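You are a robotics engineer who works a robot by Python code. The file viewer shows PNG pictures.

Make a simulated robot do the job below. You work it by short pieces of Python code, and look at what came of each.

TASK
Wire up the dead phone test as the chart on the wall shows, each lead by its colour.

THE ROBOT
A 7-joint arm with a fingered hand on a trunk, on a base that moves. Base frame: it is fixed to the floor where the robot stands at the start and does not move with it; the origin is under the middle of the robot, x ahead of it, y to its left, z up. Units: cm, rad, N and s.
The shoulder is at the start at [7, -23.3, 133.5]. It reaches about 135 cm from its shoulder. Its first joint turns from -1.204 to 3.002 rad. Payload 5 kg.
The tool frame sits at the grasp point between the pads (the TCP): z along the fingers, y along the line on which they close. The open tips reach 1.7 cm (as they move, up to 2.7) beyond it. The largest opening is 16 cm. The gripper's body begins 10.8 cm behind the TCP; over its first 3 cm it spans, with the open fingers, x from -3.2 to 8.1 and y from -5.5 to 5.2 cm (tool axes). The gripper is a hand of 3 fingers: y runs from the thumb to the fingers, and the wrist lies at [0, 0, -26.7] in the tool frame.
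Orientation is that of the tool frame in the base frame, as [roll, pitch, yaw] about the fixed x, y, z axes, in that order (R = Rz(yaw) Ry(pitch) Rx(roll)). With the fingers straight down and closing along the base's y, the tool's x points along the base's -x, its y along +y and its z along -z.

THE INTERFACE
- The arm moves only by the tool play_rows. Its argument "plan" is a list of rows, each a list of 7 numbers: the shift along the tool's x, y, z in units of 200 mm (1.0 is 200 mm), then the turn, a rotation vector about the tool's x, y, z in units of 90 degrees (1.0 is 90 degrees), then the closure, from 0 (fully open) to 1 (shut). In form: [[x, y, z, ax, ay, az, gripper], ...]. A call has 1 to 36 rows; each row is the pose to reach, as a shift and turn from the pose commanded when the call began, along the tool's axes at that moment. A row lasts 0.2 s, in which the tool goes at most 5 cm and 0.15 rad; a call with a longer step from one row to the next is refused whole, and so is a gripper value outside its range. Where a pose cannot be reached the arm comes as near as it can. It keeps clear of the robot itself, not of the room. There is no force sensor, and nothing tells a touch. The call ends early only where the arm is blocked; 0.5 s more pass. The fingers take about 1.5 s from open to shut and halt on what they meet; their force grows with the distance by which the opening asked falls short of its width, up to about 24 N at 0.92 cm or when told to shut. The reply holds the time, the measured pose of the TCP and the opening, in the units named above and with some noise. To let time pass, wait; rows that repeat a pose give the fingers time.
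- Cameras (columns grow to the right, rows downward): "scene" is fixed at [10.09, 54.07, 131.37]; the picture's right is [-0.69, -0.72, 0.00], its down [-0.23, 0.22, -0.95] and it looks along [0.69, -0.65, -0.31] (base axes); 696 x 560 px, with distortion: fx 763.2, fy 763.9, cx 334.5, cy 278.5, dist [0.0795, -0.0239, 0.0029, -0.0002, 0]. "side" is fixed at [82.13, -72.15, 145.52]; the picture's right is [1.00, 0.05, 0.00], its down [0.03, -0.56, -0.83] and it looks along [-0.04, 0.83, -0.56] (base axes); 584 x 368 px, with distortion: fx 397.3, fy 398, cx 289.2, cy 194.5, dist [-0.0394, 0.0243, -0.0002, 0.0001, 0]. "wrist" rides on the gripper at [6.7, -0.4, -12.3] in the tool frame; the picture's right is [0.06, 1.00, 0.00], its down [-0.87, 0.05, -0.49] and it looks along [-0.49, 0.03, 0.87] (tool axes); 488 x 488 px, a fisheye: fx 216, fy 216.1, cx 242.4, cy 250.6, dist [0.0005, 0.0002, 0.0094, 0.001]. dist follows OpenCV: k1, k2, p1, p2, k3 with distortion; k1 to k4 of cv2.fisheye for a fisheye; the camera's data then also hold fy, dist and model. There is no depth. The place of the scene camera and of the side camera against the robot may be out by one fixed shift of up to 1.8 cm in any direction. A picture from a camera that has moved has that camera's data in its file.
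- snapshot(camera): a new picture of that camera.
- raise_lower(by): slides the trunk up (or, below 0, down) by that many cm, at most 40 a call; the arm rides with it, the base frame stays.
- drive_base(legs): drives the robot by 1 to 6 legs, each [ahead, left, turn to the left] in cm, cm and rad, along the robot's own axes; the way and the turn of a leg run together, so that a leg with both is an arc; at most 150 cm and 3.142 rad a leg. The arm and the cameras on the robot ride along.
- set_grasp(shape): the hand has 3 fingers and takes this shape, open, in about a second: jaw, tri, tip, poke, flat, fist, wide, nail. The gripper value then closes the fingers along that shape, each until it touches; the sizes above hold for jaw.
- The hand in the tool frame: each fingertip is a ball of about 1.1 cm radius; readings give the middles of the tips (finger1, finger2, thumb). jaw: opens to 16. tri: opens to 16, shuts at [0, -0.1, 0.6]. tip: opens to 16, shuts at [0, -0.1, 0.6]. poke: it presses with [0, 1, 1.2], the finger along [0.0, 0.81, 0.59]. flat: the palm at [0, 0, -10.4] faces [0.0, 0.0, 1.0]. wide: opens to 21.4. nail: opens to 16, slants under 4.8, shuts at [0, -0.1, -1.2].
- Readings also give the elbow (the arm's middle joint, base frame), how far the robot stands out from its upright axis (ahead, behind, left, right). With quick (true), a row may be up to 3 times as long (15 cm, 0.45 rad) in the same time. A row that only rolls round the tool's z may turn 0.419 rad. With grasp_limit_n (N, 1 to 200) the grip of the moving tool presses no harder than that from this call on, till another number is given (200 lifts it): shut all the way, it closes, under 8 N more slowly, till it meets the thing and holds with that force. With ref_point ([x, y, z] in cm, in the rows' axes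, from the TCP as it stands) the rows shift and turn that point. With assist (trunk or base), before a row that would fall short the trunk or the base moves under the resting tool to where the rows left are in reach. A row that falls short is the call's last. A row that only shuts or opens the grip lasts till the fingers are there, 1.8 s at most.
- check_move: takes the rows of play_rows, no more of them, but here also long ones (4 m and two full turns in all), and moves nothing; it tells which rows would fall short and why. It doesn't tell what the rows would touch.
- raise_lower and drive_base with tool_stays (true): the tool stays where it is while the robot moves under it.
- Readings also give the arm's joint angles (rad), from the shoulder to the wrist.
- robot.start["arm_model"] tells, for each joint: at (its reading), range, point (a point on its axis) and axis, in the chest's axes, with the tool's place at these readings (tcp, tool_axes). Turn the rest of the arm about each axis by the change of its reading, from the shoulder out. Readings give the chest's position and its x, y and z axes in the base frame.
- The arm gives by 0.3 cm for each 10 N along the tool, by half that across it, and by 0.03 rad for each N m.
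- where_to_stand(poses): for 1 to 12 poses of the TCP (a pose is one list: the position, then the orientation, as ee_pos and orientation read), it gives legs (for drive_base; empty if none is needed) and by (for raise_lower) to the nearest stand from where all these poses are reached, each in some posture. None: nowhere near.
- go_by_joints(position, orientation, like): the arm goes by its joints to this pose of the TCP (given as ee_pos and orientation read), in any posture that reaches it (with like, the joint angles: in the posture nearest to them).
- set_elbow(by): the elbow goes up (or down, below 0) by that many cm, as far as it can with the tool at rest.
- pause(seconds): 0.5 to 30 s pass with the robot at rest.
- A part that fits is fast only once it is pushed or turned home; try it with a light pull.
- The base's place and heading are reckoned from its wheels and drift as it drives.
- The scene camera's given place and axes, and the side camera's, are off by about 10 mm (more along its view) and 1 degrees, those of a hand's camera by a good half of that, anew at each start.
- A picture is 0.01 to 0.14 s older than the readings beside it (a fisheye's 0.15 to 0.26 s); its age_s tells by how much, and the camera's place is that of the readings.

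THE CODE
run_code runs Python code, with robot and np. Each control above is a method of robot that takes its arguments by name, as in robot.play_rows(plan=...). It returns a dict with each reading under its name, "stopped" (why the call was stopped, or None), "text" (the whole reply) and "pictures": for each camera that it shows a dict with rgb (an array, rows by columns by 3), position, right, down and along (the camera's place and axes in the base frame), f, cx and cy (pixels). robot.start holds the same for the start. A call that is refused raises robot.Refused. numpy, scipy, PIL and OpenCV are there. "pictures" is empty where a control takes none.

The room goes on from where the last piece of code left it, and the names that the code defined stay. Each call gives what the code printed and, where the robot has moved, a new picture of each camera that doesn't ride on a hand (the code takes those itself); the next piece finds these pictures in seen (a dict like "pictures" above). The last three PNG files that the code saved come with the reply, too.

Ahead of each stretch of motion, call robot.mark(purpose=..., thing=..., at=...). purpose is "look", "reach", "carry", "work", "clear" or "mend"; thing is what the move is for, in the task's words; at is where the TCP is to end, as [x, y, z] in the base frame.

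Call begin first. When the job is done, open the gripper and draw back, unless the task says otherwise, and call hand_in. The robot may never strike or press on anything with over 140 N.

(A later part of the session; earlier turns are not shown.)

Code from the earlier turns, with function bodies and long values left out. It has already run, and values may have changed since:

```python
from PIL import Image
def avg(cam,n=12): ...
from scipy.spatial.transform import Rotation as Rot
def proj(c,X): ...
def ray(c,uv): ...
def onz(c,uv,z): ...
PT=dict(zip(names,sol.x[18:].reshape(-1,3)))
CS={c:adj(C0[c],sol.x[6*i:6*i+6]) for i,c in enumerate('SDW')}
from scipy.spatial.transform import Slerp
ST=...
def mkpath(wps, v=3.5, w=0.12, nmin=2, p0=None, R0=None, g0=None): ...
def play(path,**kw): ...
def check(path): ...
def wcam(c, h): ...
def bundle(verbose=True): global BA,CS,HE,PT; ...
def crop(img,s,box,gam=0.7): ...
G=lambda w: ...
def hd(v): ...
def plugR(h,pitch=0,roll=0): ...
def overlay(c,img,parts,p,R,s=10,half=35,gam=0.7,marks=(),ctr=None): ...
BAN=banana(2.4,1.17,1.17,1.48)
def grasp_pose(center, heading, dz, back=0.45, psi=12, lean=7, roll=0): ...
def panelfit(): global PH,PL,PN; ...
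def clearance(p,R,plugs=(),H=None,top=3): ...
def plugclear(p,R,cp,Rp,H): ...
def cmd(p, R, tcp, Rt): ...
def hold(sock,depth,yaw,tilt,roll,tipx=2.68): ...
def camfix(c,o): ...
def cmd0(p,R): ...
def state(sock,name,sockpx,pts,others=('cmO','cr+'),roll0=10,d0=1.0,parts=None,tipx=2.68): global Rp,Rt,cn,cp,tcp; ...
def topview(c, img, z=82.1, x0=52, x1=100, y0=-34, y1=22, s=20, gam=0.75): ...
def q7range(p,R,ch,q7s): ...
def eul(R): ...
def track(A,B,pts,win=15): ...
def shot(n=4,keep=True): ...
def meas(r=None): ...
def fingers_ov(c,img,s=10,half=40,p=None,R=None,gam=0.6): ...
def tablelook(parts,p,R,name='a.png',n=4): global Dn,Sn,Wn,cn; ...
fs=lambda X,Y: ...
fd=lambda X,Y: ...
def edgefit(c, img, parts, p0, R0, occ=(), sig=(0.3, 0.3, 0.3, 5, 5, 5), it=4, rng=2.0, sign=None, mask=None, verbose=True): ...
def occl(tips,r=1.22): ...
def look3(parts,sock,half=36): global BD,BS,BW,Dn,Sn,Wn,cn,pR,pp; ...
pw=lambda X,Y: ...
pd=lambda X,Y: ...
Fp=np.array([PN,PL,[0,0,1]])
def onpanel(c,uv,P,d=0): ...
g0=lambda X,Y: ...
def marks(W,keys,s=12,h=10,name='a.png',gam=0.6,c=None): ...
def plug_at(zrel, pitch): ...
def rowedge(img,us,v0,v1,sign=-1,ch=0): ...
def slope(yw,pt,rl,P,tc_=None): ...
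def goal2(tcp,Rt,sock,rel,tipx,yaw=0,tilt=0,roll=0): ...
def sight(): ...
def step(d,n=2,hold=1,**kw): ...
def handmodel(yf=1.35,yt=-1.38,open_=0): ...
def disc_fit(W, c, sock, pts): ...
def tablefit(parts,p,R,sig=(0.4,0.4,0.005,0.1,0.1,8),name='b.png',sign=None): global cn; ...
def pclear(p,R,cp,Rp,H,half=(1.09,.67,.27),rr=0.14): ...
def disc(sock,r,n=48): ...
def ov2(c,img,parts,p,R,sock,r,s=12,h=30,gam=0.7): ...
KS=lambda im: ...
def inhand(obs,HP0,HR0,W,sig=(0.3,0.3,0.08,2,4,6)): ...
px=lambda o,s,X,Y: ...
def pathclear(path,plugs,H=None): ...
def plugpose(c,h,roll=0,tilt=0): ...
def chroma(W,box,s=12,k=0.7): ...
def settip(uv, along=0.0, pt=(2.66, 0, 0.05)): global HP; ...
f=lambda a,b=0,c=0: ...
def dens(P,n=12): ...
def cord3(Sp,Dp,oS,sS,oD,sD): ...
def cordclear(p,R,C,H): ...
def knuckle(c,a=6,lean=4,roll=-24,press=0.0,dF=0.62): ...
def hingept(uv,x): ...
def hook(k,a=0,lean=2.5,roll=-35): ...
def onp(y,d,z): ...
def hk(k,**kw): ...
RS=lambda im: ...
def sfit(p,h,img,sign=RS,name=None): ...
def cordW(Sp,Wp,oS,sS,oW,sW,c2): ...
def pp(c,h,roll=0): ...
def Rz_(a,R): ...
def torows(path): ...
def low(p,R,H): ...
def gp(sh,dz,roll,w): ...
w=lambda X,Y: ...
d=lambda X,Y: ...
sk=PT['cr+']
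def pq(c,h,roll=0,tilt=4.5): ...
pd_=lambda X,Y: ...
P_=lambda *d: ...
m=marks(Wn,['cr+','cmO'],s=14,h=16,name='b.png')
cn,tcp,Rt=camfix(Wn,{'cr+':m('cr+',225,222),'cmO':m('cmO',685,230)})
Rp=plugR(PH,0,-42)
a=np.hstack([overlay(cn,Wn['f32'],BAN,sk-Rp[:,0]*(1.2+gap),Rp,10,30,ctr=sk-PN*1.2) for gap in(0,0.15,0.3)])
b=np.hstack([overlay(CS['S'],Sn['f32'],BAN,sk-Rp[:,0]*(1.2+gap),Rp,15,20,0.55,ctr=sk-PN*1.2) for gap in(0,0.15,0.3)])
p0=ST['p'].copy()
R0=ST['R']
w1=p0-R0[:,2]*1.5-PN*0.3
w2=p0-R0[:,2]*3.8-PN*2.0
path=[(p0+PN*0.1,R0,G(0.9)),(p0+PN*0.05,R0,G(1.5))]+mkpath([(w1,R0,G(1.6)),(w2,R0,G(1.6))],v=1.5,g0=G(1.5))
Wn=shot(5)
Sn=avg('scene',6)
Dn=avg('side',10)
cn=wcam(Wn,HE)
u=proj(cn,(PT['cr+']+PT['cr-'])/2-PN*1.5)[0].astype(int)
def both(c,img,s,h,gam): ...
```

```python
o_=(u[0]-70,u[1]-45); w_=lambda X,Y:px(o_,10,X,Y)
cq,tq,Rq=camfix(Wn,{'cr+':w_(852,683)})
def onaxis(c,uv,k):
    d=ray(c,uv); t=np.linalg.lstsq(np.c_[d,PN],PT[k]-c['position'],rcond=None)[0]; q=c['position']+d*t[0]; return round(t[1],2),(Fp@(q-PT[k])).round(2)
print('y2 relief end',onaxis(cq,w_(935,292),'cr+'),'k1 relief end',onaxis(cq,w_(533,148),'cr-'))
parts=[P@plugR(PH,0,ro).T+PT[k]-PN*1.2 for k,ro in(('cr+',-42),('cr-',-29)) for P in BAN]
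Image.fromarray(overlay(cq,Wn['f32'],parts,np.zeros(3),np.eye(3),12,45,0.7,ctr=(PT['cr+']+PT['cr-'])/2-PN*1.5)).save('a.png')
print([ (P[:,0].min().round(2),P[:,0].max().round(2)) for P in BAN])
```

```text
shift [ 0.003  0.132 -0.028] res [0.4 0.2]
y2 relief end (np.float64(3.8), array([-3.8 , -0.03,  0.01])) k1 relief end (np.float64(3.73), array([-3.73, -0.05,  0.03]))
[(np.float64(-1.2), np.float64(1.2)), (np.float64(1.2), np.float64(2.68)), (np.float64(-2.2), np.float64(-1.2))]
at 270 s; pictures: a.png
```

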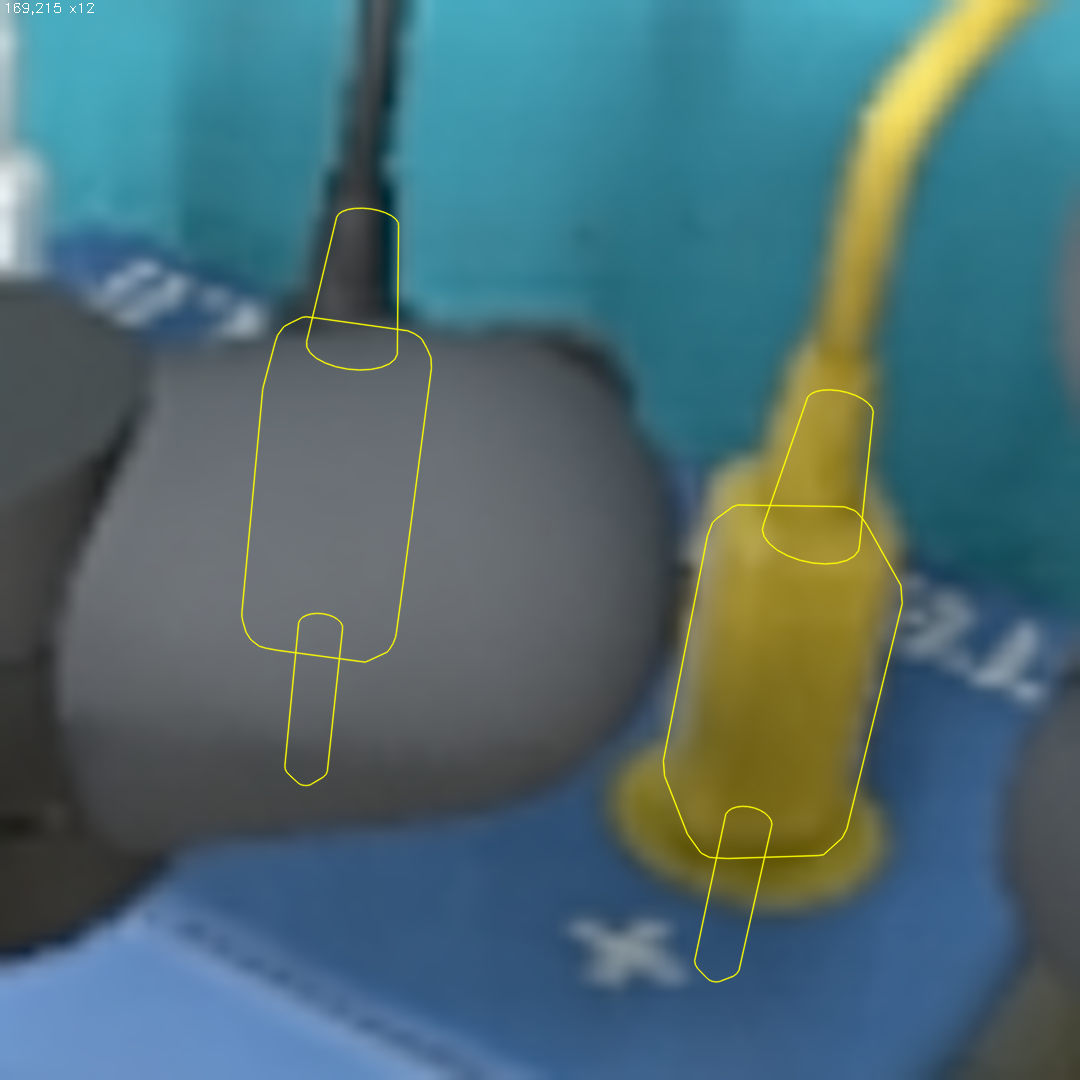

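```python
py1,hy1=sfit(np.array([69.9,-14.55,82.48]),-107,Sn['f32'],sign=None)
ph,Rh=grasp_pose(py1+[-0.1,0,0],hy1,2.6,0.45,12,0,2.5)
sl=Slerp([0,1],Rot.from_matrix([ST['R'],Rh]))
wps=[(np.array([82.5,-8.5,90.]),sl(0.18).as_matrix(),G(1.6)),(np.array([73.,-12.5,88.]),sl(0.8).as_matrix(),G(1.6)),(ph,Rh,G(1.6))]
path=mkpath(wps,v=2.5,w=0.135); print(len(path))
print([min([x for x in clearance(p,R,plugs=('ps+','cr+','cr-','crD'),H=handmodel(open_=0.55),top=14) if x[2]!='table'])[0] for p,R,_ in path]); check(path)
robot.mark(purpose='reach',thing='yellow lead, second plug',at=[float(x) for x in ph])
r=play(path)
tablelook(BAN,py1,plugR(hy1))
py1w,Rw=tablefit(BAN,py1+[-0.15,0,0],plugR(hy1)); hy1w=hd(Rw[:,0])
Image.fromarray(crop(Wn['f32'],3,(0,0,488,488))).save('c.png')
```

```text
plug [ 69.97 -14.54  82.48] heading -112.9 from panel 22.61
19
[2.69, 3.01, 3.48, 4.07, 4.61, 4.67, 4.76, 4.96, 5.27, 5.78, 6.42, 7.23, 7.95, 8.75, 9.4, 9.72, 9.94, 10.37, 10.55]
every row is in reach
fingertips at the last pose, as now bent (base frame): [[72.4, -12.6, 85.9], [71.8, -15.6, 85.9], [68.4, -13.4, 85.8]]
stopped None | t 274.1 | pos [ 70.28 -13.44  84.72] err [ 0.045 -0.03   0.246] roterr deg [ 0.096 -0.13  -0.118] | open 1.56
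  tips [[1.53, 1.92, -1.12], [-1.53, 1.81, -1.2], [-0.02, -2.0, -1.37]] q [1.639, 0.97, -1.984, 1.642, -1.187, -0.031, 2.428] elbow [34.71, -34.44, 136.19]
tcp [ 70.19  -13.639  84.656] tips (B,F,T) in plug frame [array([-2.81,  1.36,  3.38]), array([0.21, 1.88, 3.47]), array([-0.48, -2.16,  3.45])]
edge fit change [-0.01  0.06  0.   -0.01 -0.01 -0.01] n 129 rms px 0.56 mean -0.27
edge fit change [-0.   -0.    0.   -0.01 -0.01 -0.  ] n 129 rms px 0.50 mean -0.26
plug [ 69.879 -14.552  82.482] heading -112.9 offset [-0.045 -0.229  0.182]
at 274 s; pictures: scene, side, a.png, b.png, c.png
```

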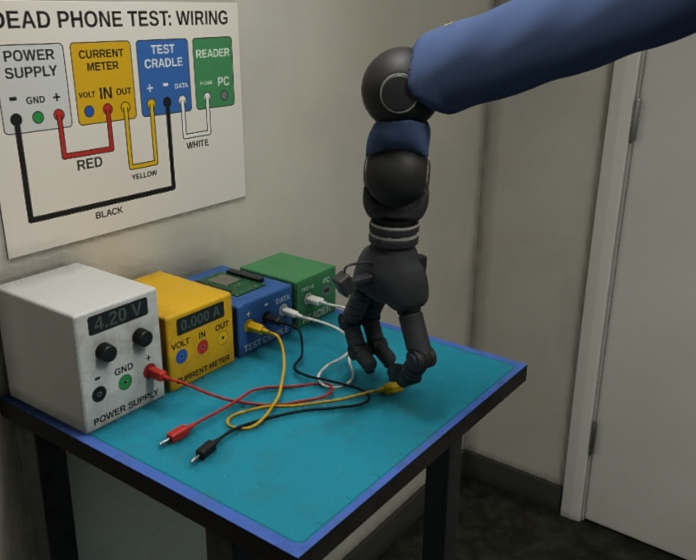

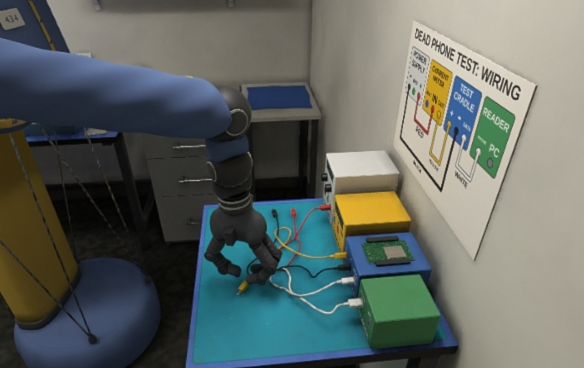

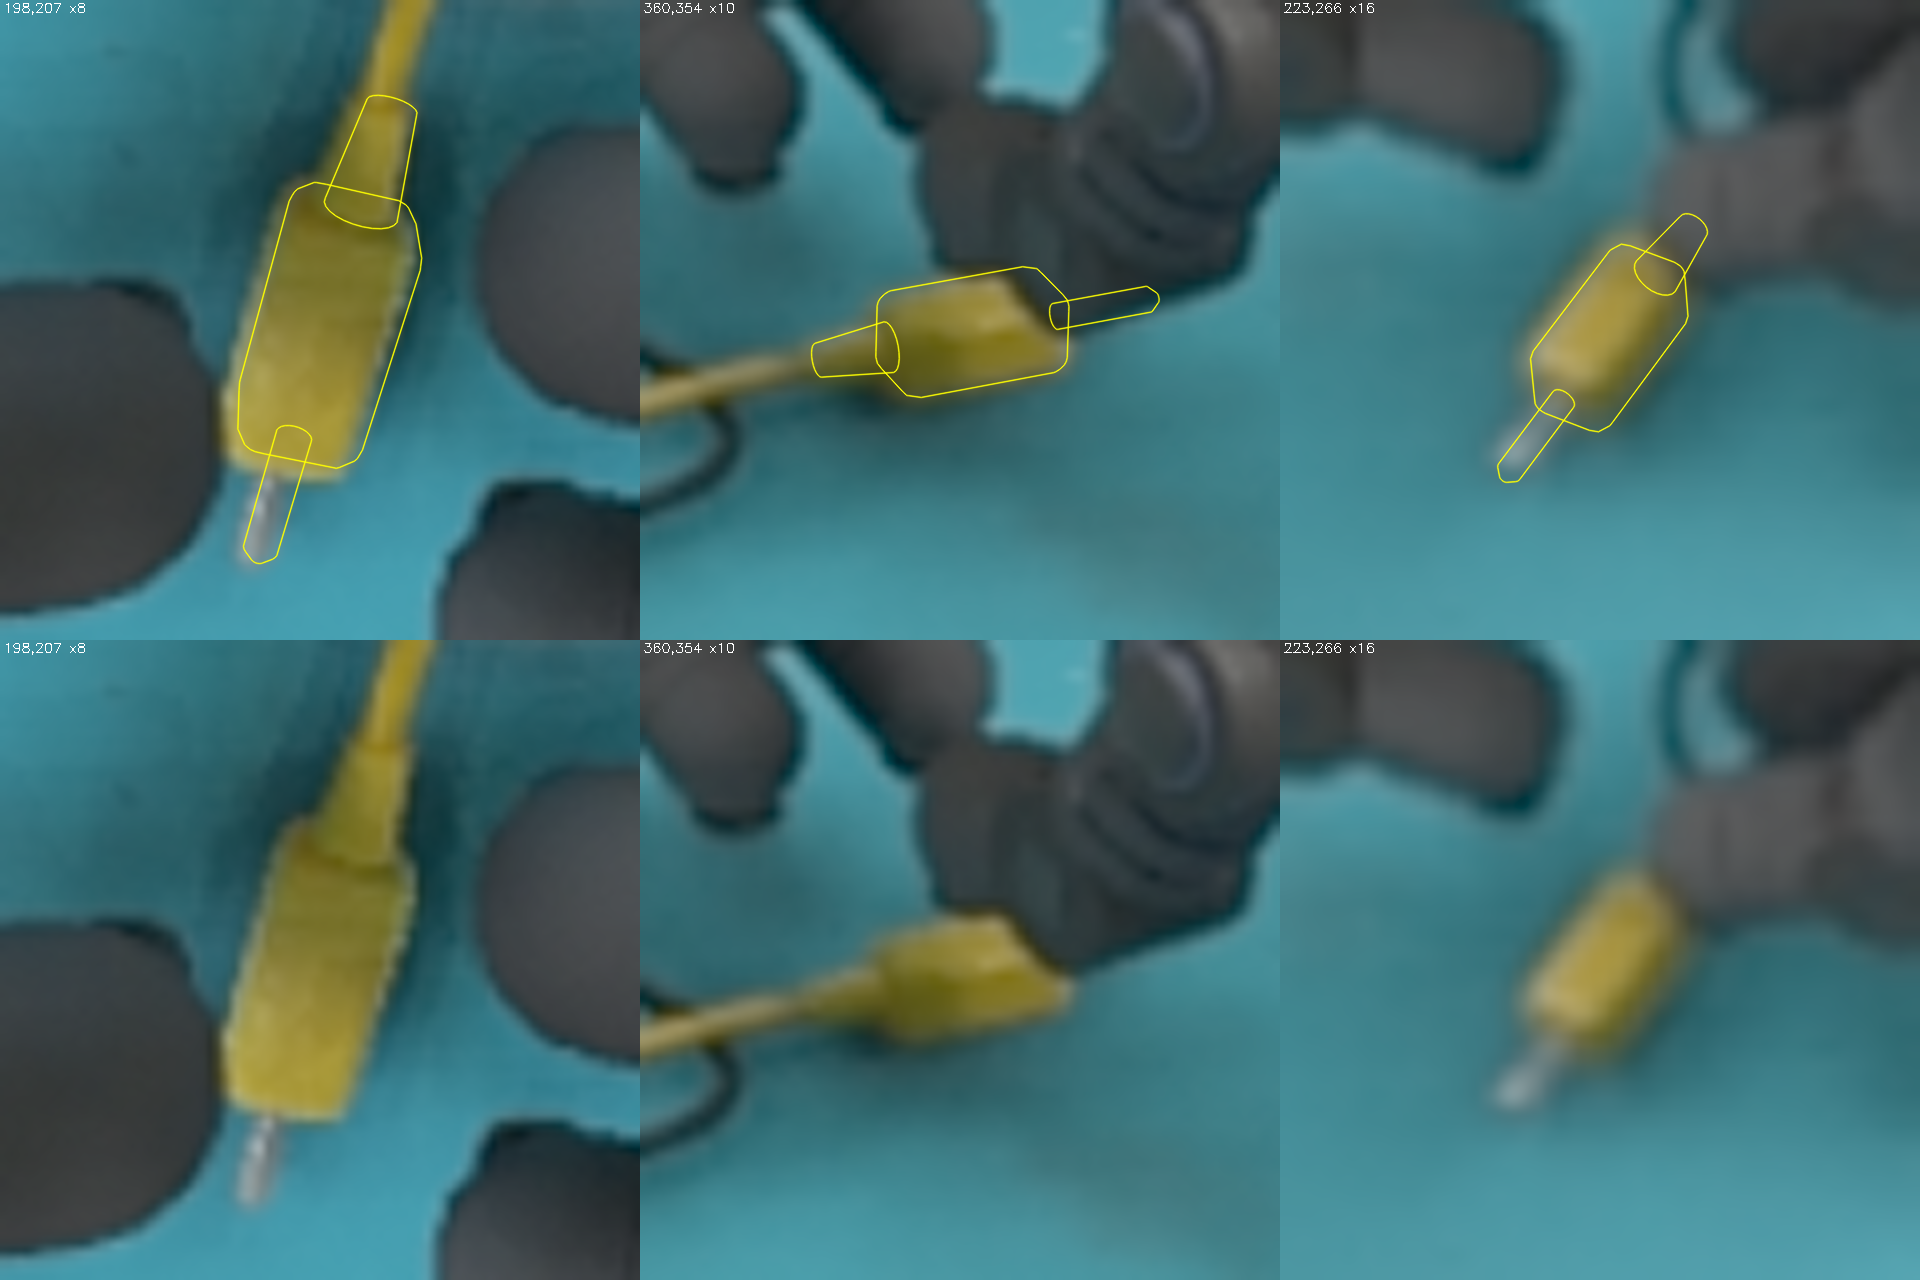

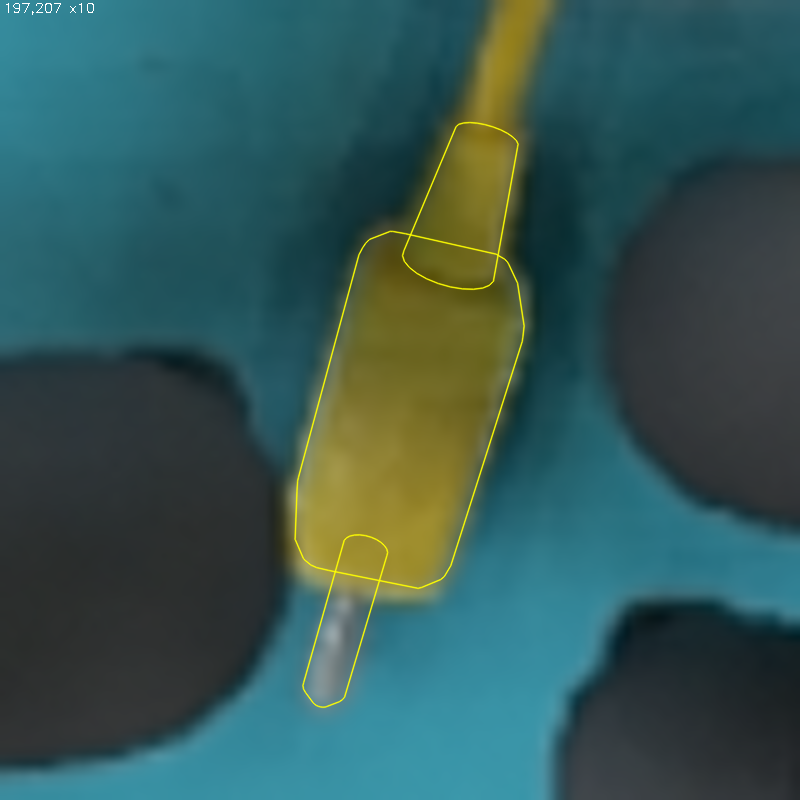

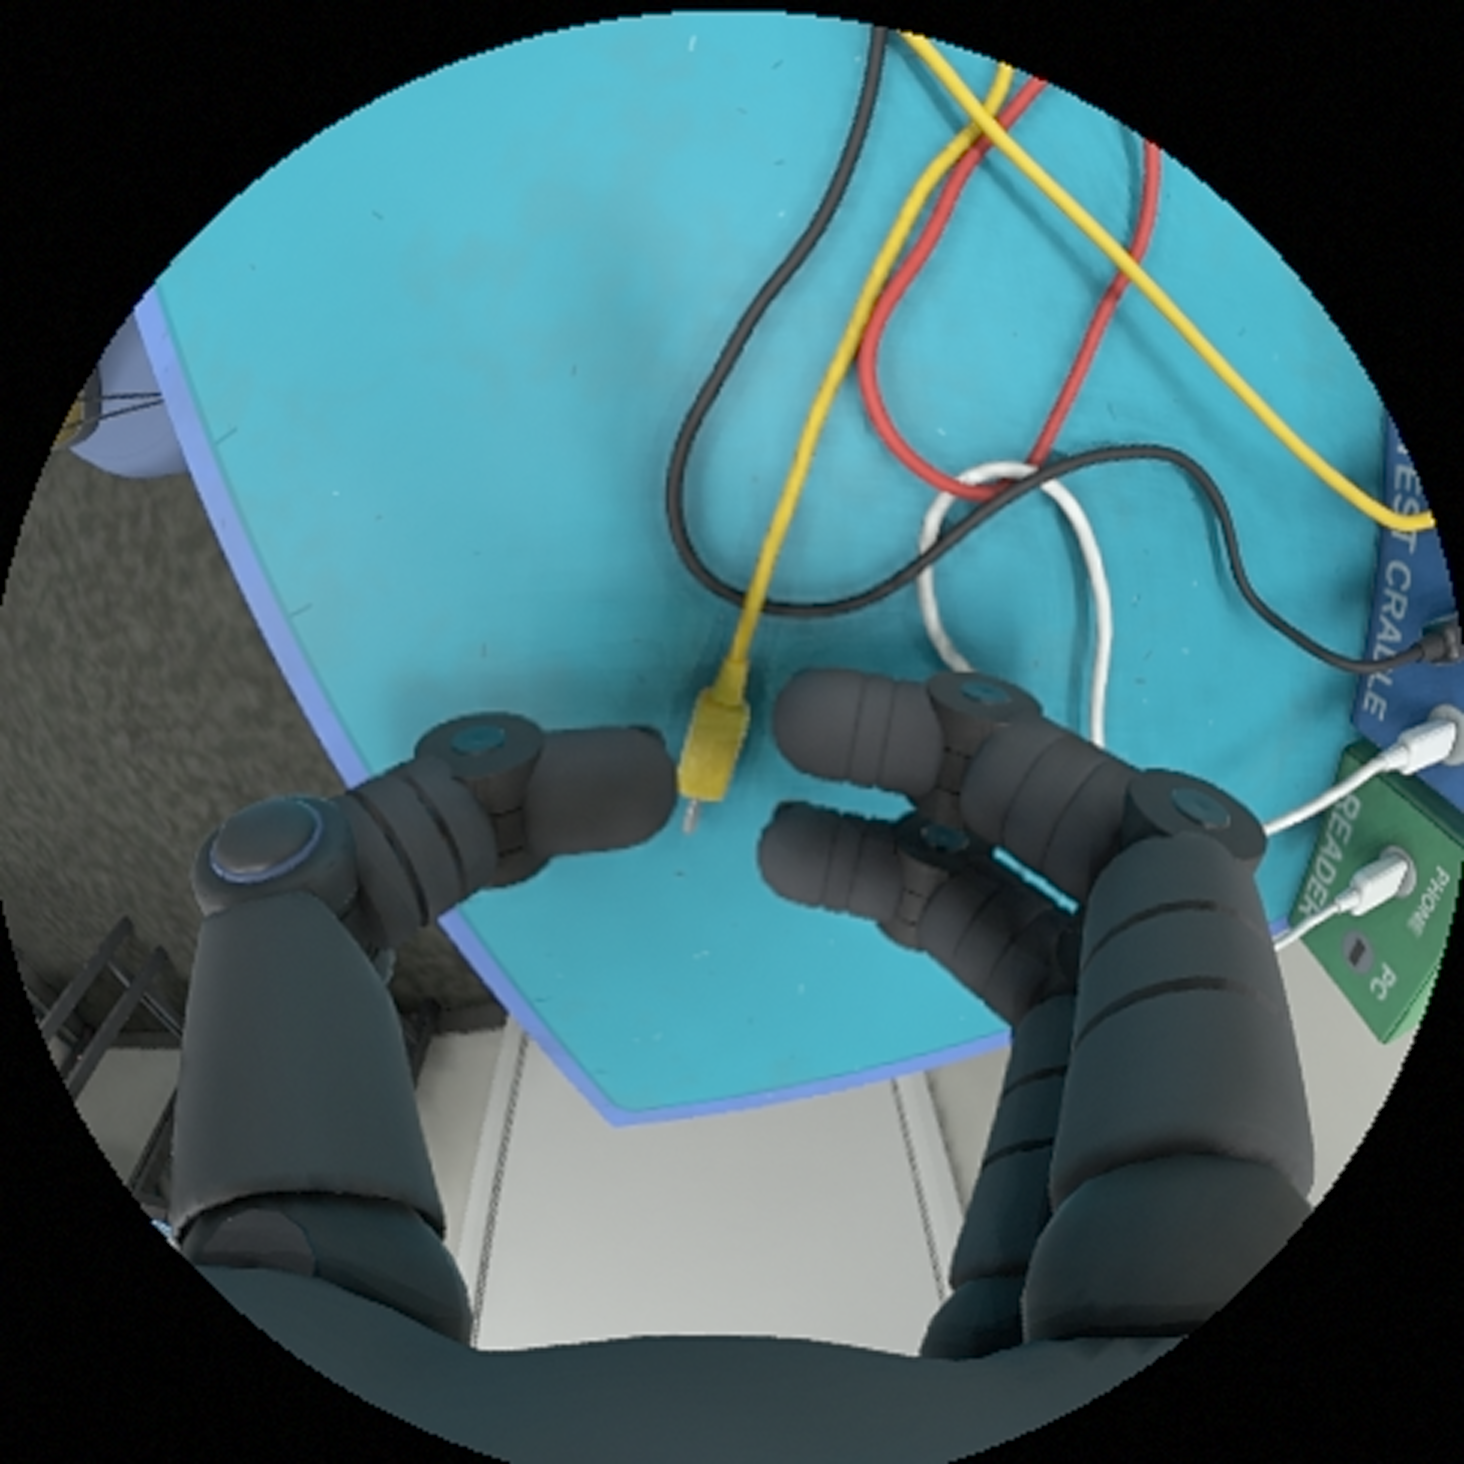

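```python
Kc=np.array([onz(cn,px((0,0),3,*q),z) for q,z in [((690,555),82.1),((720,590),82.1),((760,605),82.1),((800,612),82.1),((850,603),82.15),((900,580),82.35),((940,550),82.55),((1000,505),82.9)]]); print(Kc.round(1))
Wc=np.array([onz(cn,px((0,0),3,*q),82.1) for q in [(935,510),(925,560),(930,620),(960,665)]]); print(Wc.round(1))
for back,psi in((0.42,11),(0.5,11),(0.5,8)):
    p,R=grasp_pose(py1w,hy1w,0,back,psi,0,2.5); H=handmodel(open_=0.37); print(back,psi,cordclear(p,R,Kc,H),cordclear(p,R,Wc,H),cordclear(p,R,Kc,handmodel(open_=-0.2)))
```

```text
[[ 70.1 -10.   82.1]
 [ 70.6 -10.9  82.1]
 [ 71.4 -11.4  82.1]
 [ 72.3 -11.7  82.1]
 [ 73.5 -11.6  82.2]
 [ 74.6 -11.1  82.4]
 [ 75.5 -10.5  82.6]
 [ 76.8  -9.4  82.9]]
[[ 75.6  -9.6  82.1]
 [ 75.3 -10.8  82.1]
 [ 75.4 -12.3  82.1]
 [ 76.2 -13.5  82.1]]
0.42 11 [(-0.13, 'Bdist'), (0.44, 'Bmid')] [(0.49, 'Bmid'), (0.65, 'Bdist')] [(-0.11, 'Bdist'), (0.33, 'Bmid')]
0.5 11 [(-0.17, 'Bdist'), (0.39, 'Bmid')] [(0.47, 'Bmid'), (0.62, 'Bdist')] [(-0.16, 'Bdist'), (0.29, 'Bmid')]
0.5 8 [(-0.12, 'Bdist'), (0.58, 'Bmid')] [(0.47, 'Bmid'), (0.66, 'Bdist')] [(-0.13, 'Bdist'), (0.4, 'Bmid')]
at 274 s; pictures: none, as the robot has not moved
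```

```python
off=Wn['tcp']-ST['p']; off[2]=0; off=off*0.8
def gp(back,dz,w): 
    p,R=grasp_pose(py1w-off,hy1w,dz-0.15,back,9.5,0,2.5); return p,R,G(w)
path=mkpath([gp(0.1,1.4,1.3),gp(0.0,0.2,1.2),gp(0.48,0.0,1.2)],v=0.7); print(len(path))
robot.mark(purpose='reach',thing='yellow lead, second plug',at=[float(x) for x in path[-1][0]])
r=play(path)
tablelook(BAN,py1w,plugR(hy1w))
Image.fromarray(crop(Wn['f32'],5,(140,170,380,340))).save('c.png')
```

```text
6
stopped None | t 276.4 | pos [ 70.29 -13.25  81.99] err [-0.033 -0.033  0.264] roterr deg [0.197 0.038 0.218] | open 1.19
  tips [[1.49, 1.58, -1.2], [-1.45, 1.51, -1.1], [0.0, -1.82, -1.28]] q [1.595, 0.956, -1.979, 1.614, -1.159, -0.044, 2.454] elbow [35.33, -33.94, 134.72]
tcp [ 70.205 -13.323  81.978] tips (B,F,T) in plug frame [array([-2.99,  1.08,  0.76]), array([-0.08,  1.51,  0.66]), array([-0.94, -2.02,  0.7 ])]
at 276 s; pictures: scene, side, a.png, c.png
```

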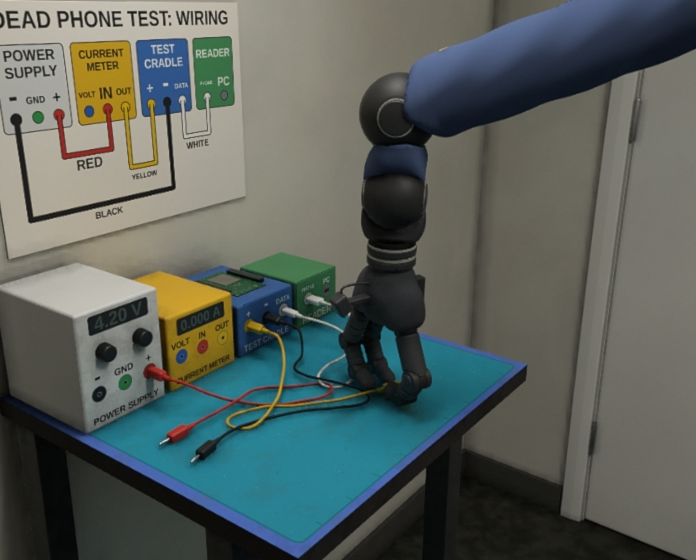

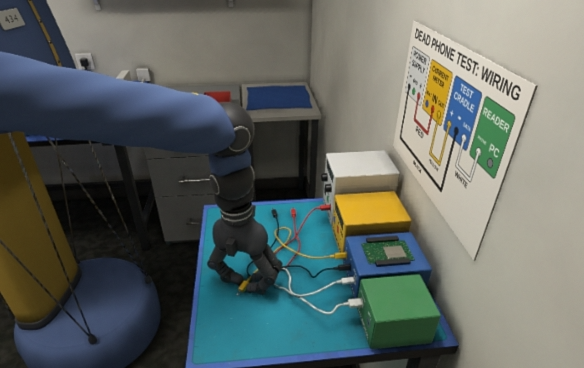

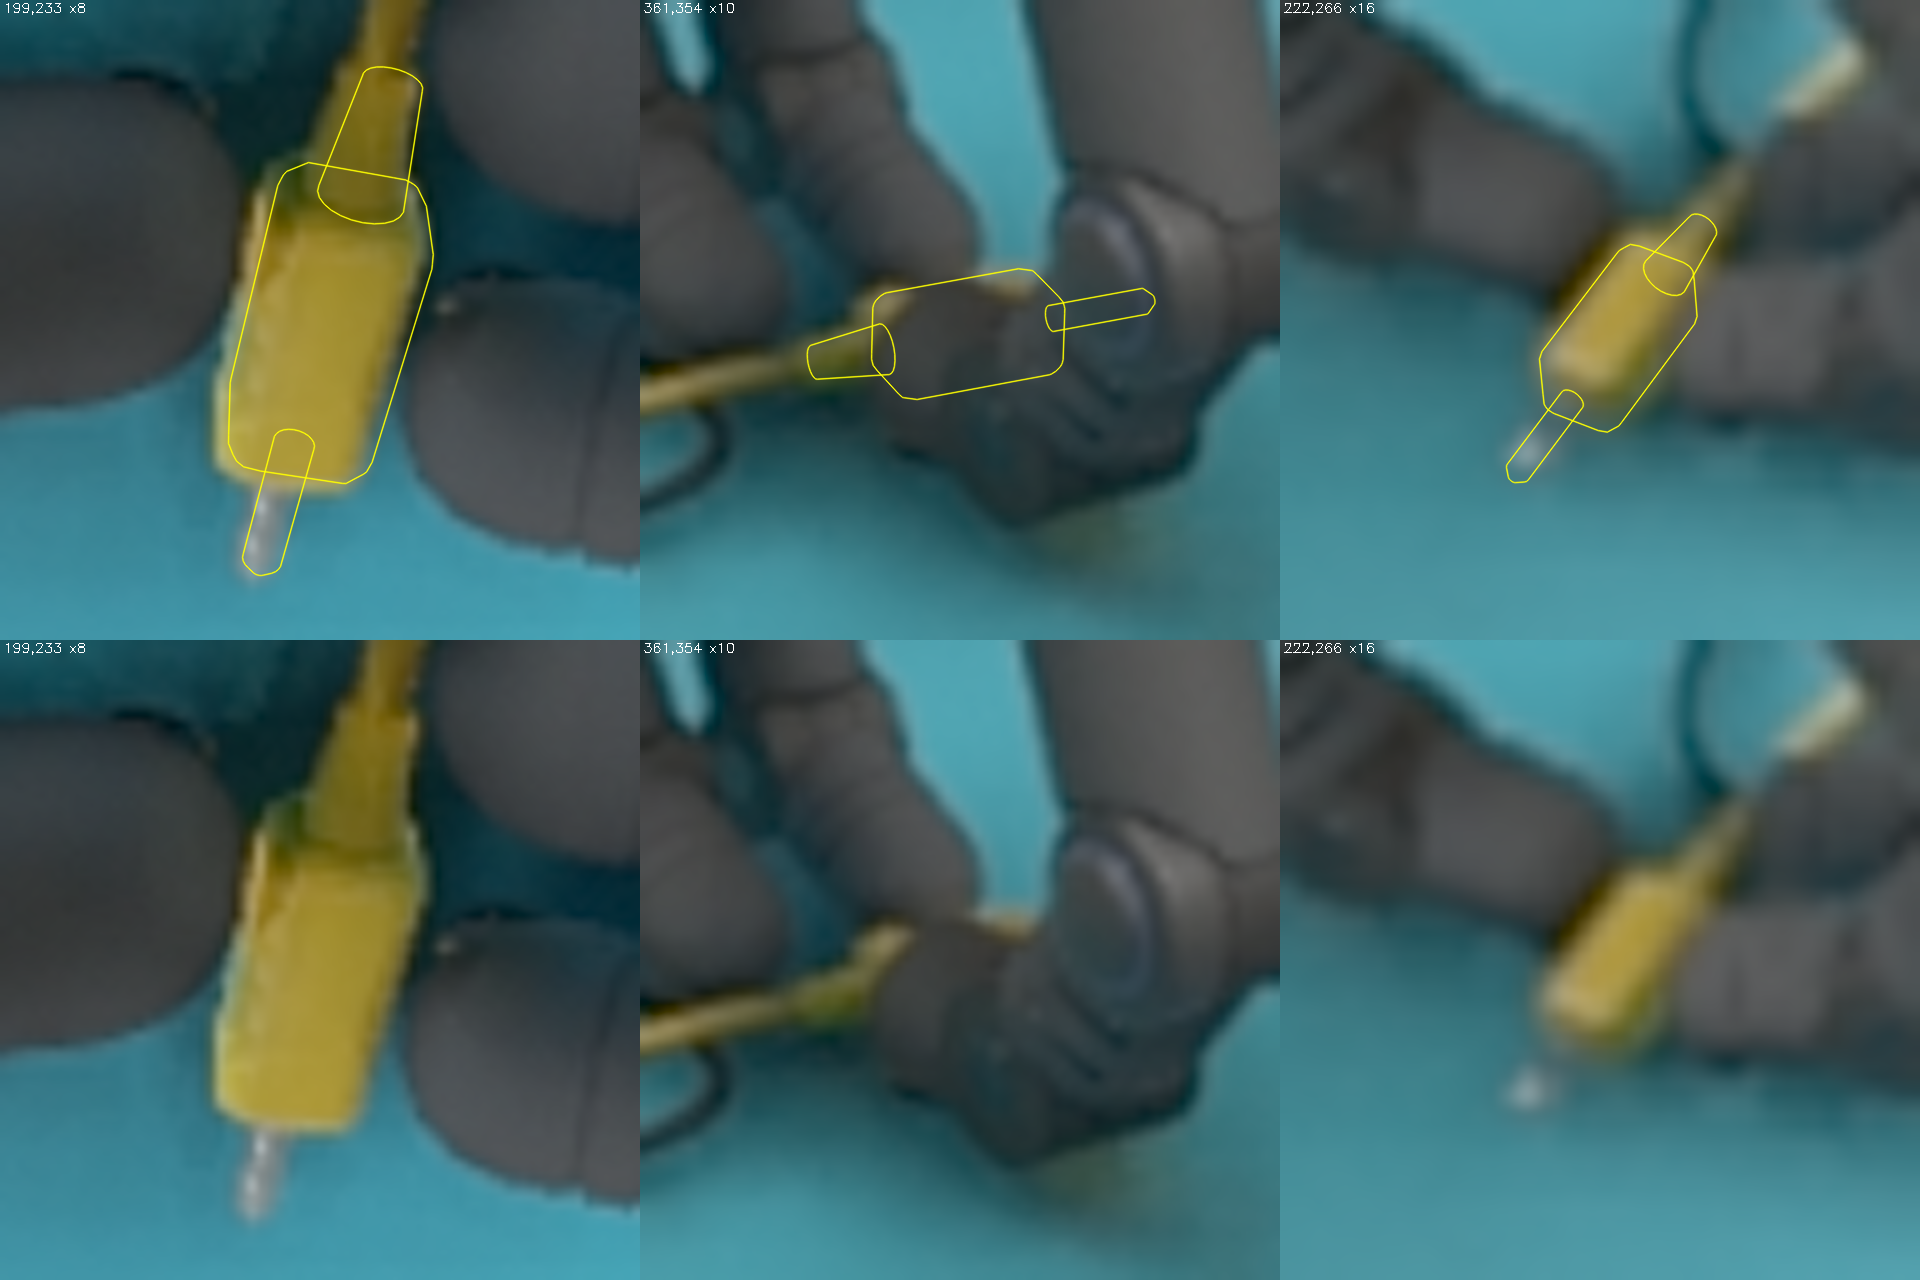

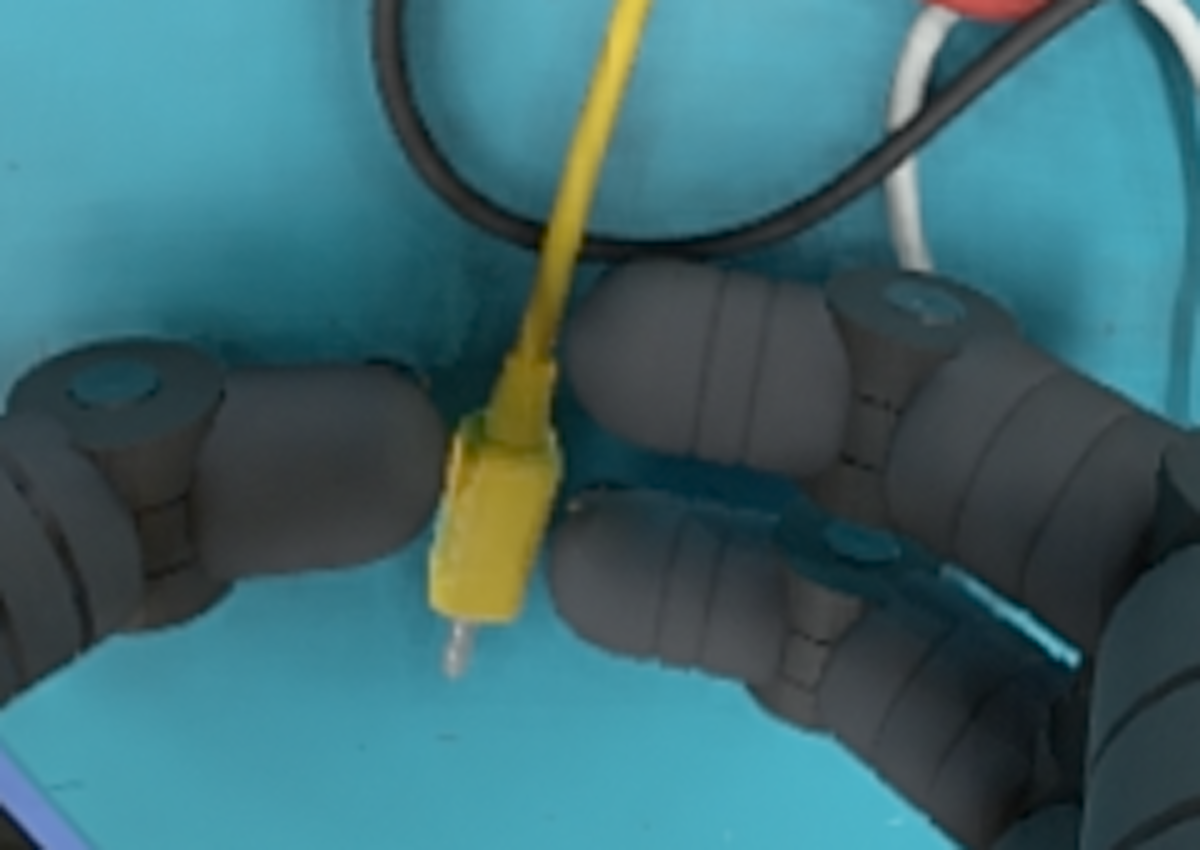

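```python
p0=ST['p']+[0,0,-0.05]; R0=ST['R']
robot.mark(purpose='carry',thing='yellow lead, second plug',at=[float(x) for x in p0+[0,0,2.2]])
rows=[(p0,R0,G(w)) for w in (0.85,0.5,0.2,0.05)]+[(p0+[0,0,dz],R0,G(0.05)) for i,dz in enumerate((0.3,0.9,1.6,2.2))]
r=play(rows,grasp_limit_n=16)
HP0=np.array([-1.3,-0.04,-0.42]); HR0=np.diag([-1,1,-1])@plugR(-8,0,-2.5); HP,HR=HP0,HR0
Wn=shot(4); pc=Wn['tcp']+Wn['Rt']@HP; Rc=Wn['Rt']@HR
tablelook(BAN,pc,Rc)
```

```text
stopped None | t 278.6 | pos [ 70.2  -13.29  84.06] err [-0.123 -0.073  0.184] roterr deg [ 0.214 -0.142  0.219] | open 0.52
  tips [[1.44, 1.19, -1.24], [-1.45, 1.25, -1.19], [-0.11, -1.45, -1.28]] q [1.616, 0.967, -1.963, 1.632, -1.19, -0.038, 2.461] elbow [34.82, -34.38, 135.47]
tcp [ 70.36  -13.401  84.067] tips (B,F,T) in plug frame [array([-2.89,  0.81,  0.85]), array([-0.04,  1.27,  0.82]), array([-0.99, -1.59,  0.79])]
at 279 s; pictures: scene, side, a.png
```

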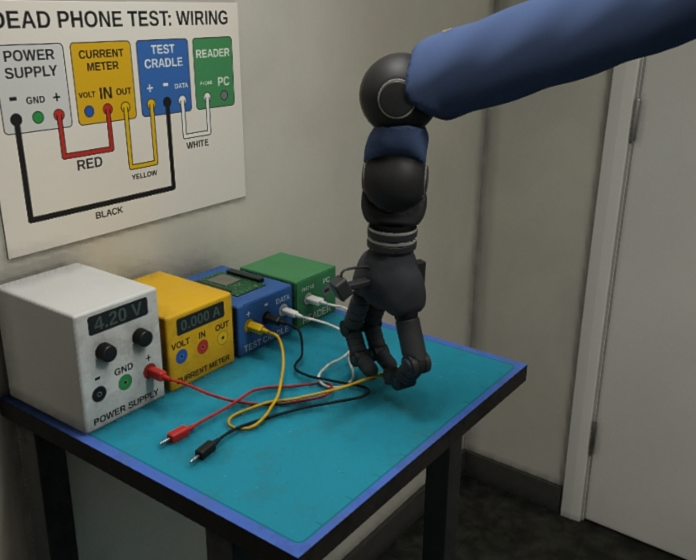

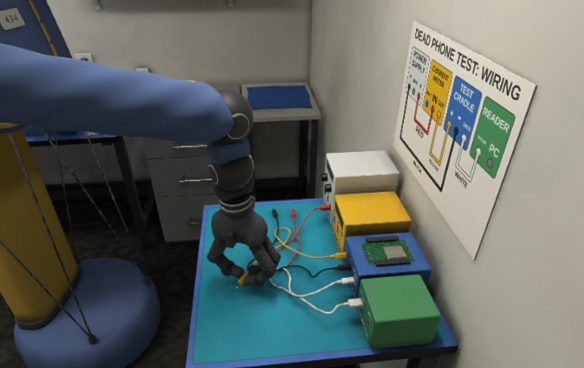

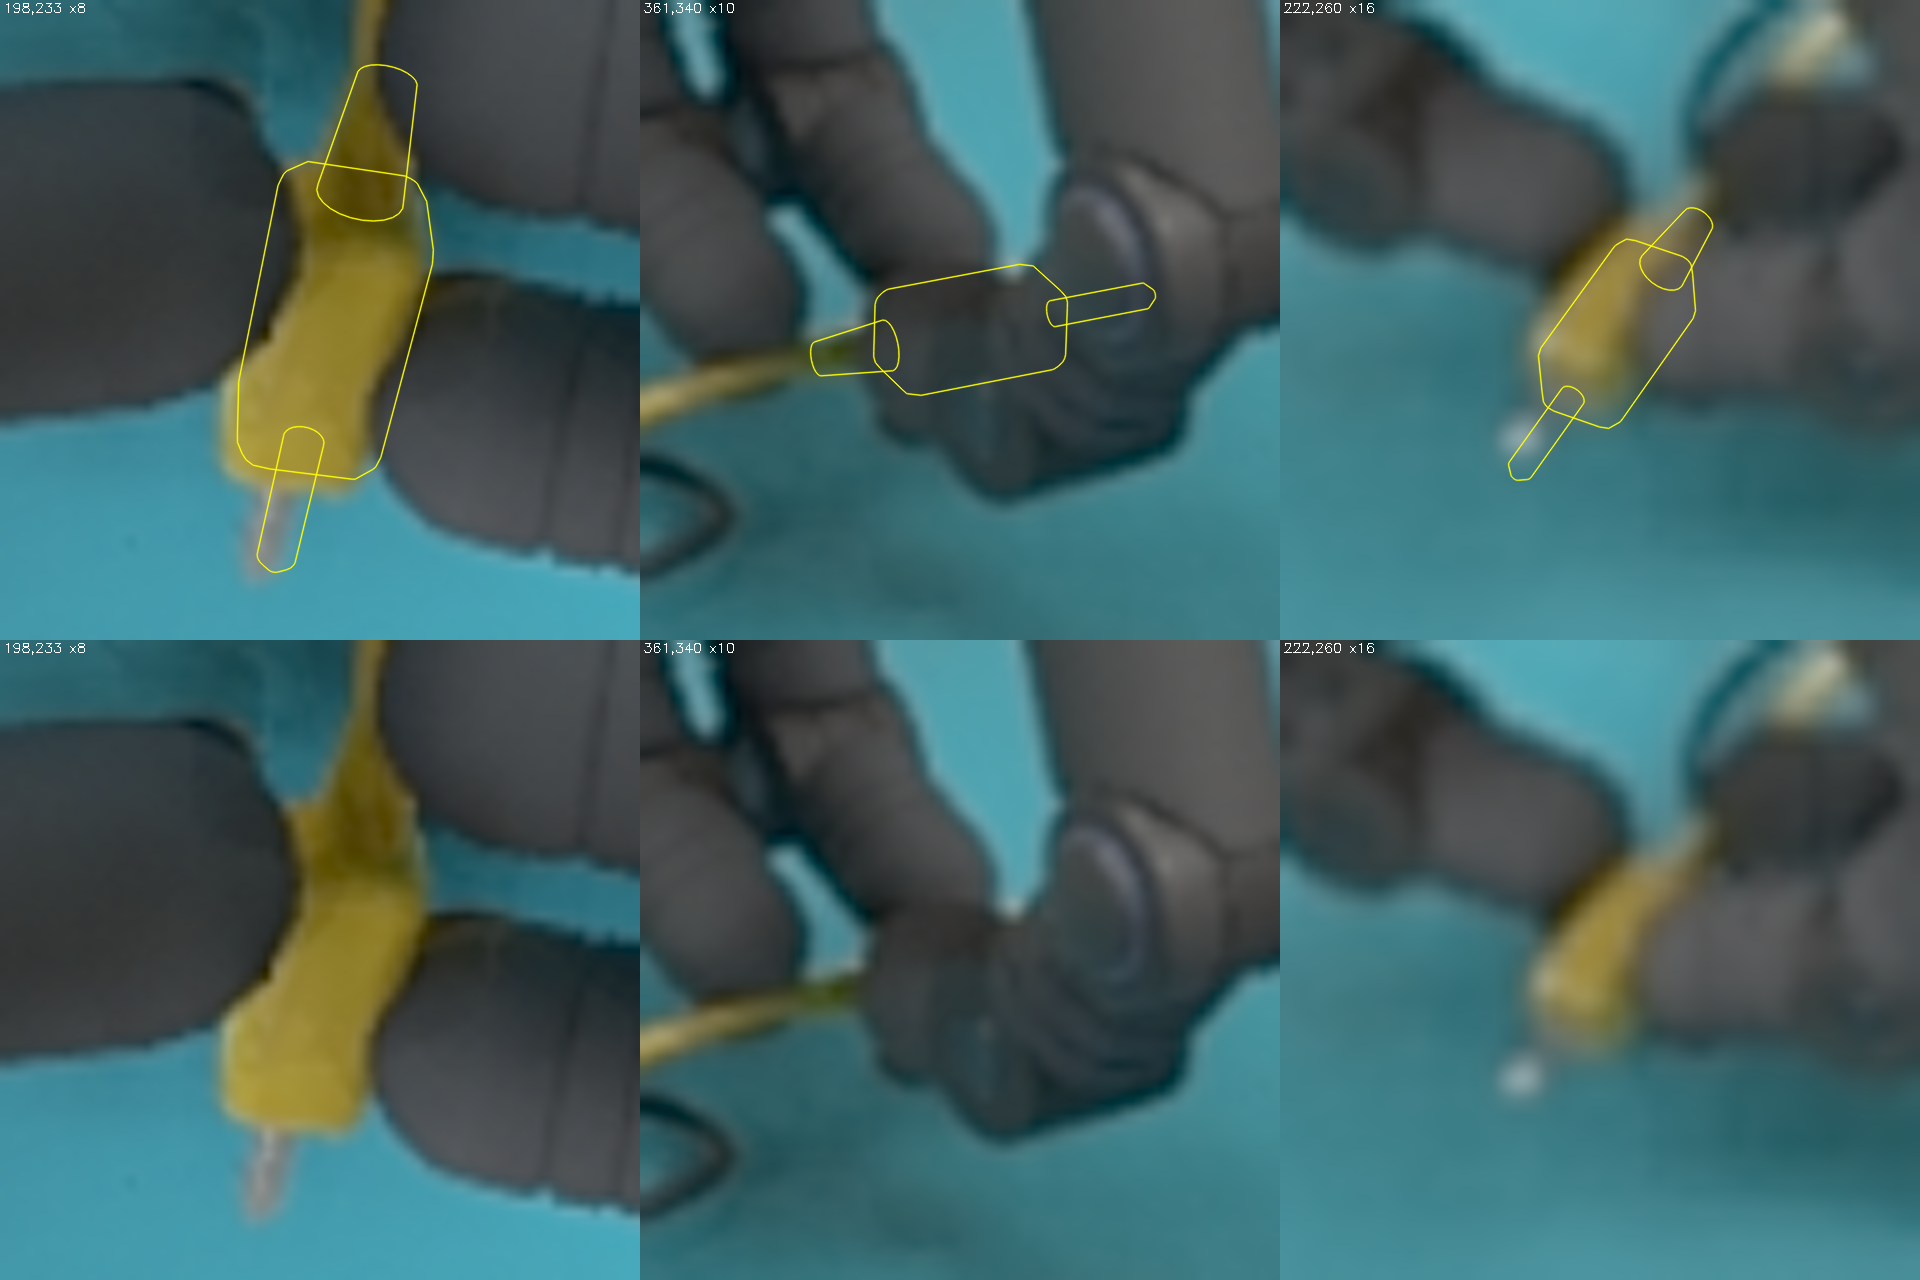

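```python
w=lambda X,Y:px((198,233),8,X,Y); d=lambda X,Y:px((222,260),16,X-1280,Y)
obs=[(cn,(2.66,0,0.05),w(259,577),0.3),(cn,(1.9,0,0),w(269,505),[0.2,3]),(cn,(-2.2,0,0),w(370,80),[0.6,3]),(CS['D'],(2.6,0,0),d(1514,464),0.5),(CS['D'],(1.2,0,0),d(1566,390),0.8)]
HP,HR=inhand(obs,HP0,HR0,Wn,sig=(0.3,0.15,0.12,0.1,4,4))
sk=PT['cmO']
for tilt in(0,2.5):
  for roll in(-15,-20,-25,-30):
    print(tilt,roll,clearance(*hold(sk,1.3,0,tilt,roll),plugs=('cr+','ps+'),H=handmodel(open_=0.05),top=4),[x for x in clearance(*hold(sk,1.0,0,tilt,roll),plugs=('cr+','ps+'),H=handmodel(open_=0.55),top=12) if 'cr+' in x[2]][:1])
```

```text
HP [-1.313 -0.186 -0.463] yaw -8.2 tilt 1.5 roll -2.5 res [-1.2 -0.1  1.1  0.1 -0.3 -0.1 -1.  -0.  -0.4  0. ]
0 -15 [(0.3, 'Fdist', 'cm'), (0.47, 'Fmid', 'cm'), (0.47, 'Tdist', 'plug cr+'), (0.47, 'Tmid', 'plug cr+')] [(0.39, 'Tdist', 'plug cr+')]
0 -20 [(0.3, 'Fdist', 'cm'), (0.42, 'Fprox', 'cm'), (0.47, 'Fmid', 'cm'), (0.7, 'Tmid', 'cr')] [(0.79, 'Tdist', 'plug cr+')]
0 -25 [(0.3, 'Fdist', 'cm'), (0.35, 'Fprox', 'cm'), (0.47, 'Fmid', 'cm'), (0.7, 'Tmid', 'cr')] [(1.18, 'Tdist', 'plug cr+')]
0 -30 [(-0.03, 'palm', 'ps'), (0.29, 'Fprox', 'cm'), (0.3, 'Fdist', 'cm'), (0.47, 'Fmid', 'cm')] [(1.55, 'Tdist', 'plug cr+')]
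2.5 -15 [(0.32, 'Fdist', 'cm'), (0.39, 'Tdist', 'plug cr+'), (0.39, 'Tmid', 'plug cr+'), (0.49, 'Fmid', 'cm')] [(0.29, 'Tdist', 'plug cr+')]
2.5 -20 [(0.31, 'Fdist', 'cm'), (0.48, 'Fmid', 'cm'), (0.65, 'Fprox', 'cm'), (0.76, 'Tdist', 'plug cr+')] [(0.69, 'Tdist', 'plug cr+')]
2.5 -25 [(0.3, 'Fdist', 'cm'), (0.47, 'Fmid', 'cm'), (0.6, 'Fprox', 'cm'), (0.83, 'Tmid', 'cr')] [(1.09, 'Tdist', 'plug cr+')]
2.5 -30 [(0.3, 'Fdist', 'cm'), (0.32, 'palm', 'ps'), (0.45, 'Fmid', 'cm'), (0.55, 'Fprox', 'cm')] [(1.46, 'Tdist', 'plug cr+')]
at 279 s; pictures: none, as the robot has not moved
```

```python
ROLL=-21; TILT=1.0
off=np.array([-0.06,-0.05,0.15]); g=ST['g']
def pq(c,h,roll=0,tilt=1.5):
    p,R=plugpose(c,h,roll,tilt); return p-off,R,g
pf,Rf=hold(sk,-1.4,0,TILT,ROLL)
wps=[pq([70.6,-13.6,87.0],-103),pq([73.5,-9.5,88.8],-65),pq([78.5,-5.2,88.8],-25,-8),pq([83.0,-3.9,87.6],3,-19,1),(pf-off+[-0.05,0.0,0.15],Rf,g)]
path=mkpath(wps,v=2.2,w=0.115); print(len(path)); cl=[min([x for x in clearance(p+off,R,plugs=('ps+','cr+','cr-'),top=14) if x[2]!='table']) for p,R,_ in path[-6:]]; print(cl); check(path)
assert min(cl)[0]>0.7
robot.mark(purpose='carry',thing='yellow lead, plug to the meter OUT socket',at=[float(x) for x in path[-1][0]])
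r=play(path)
look3(BAN,sk)
m=marks(Wn,['cmO','cmI','cmV'],s=14,h=12,name='c.png')
```

```text
24
[(7.0, 'Tmid', 'relief cr+'), (5.76, 'Tmid', 'relief cr+'), (4.42, 'Tmid', 'relief cr+'), (2.89, 'Tmid', 'relief cr+'), (1.68, 'Tmid', 'relief cr+'), (1.46, 'Tdist', 'relief cr+')]
every row is in reach
fingertips at the last pose, as now bent (base frame): [[84.0, -3.0, 86.9], [86.8, -2.0, 86.7], [86.2, -5.0, 87.8]]
stopped None | t 284.3 | pos [85.55 -3.71 86.19] err [-0.106 -0.071  0.336] roterr deg [ 0.044 -0.307  0.123] | open 0.39
  tips [[1.44, 1.19, -1.24], [-1.48, 1.23, -1.13], [0.0, -1.4, -1.37]] q [1.737, 0.449, -2.285, 1.272, -1.201, 0.068, 0.536] elbow [51.62, -11.47, 141.43]
tcp [85.603 -3.82  86.123] boxes [196 261 268 333] [313 221 349 257]
at 284 s; pictures: scene, side, a.png, o.png, c.png
```

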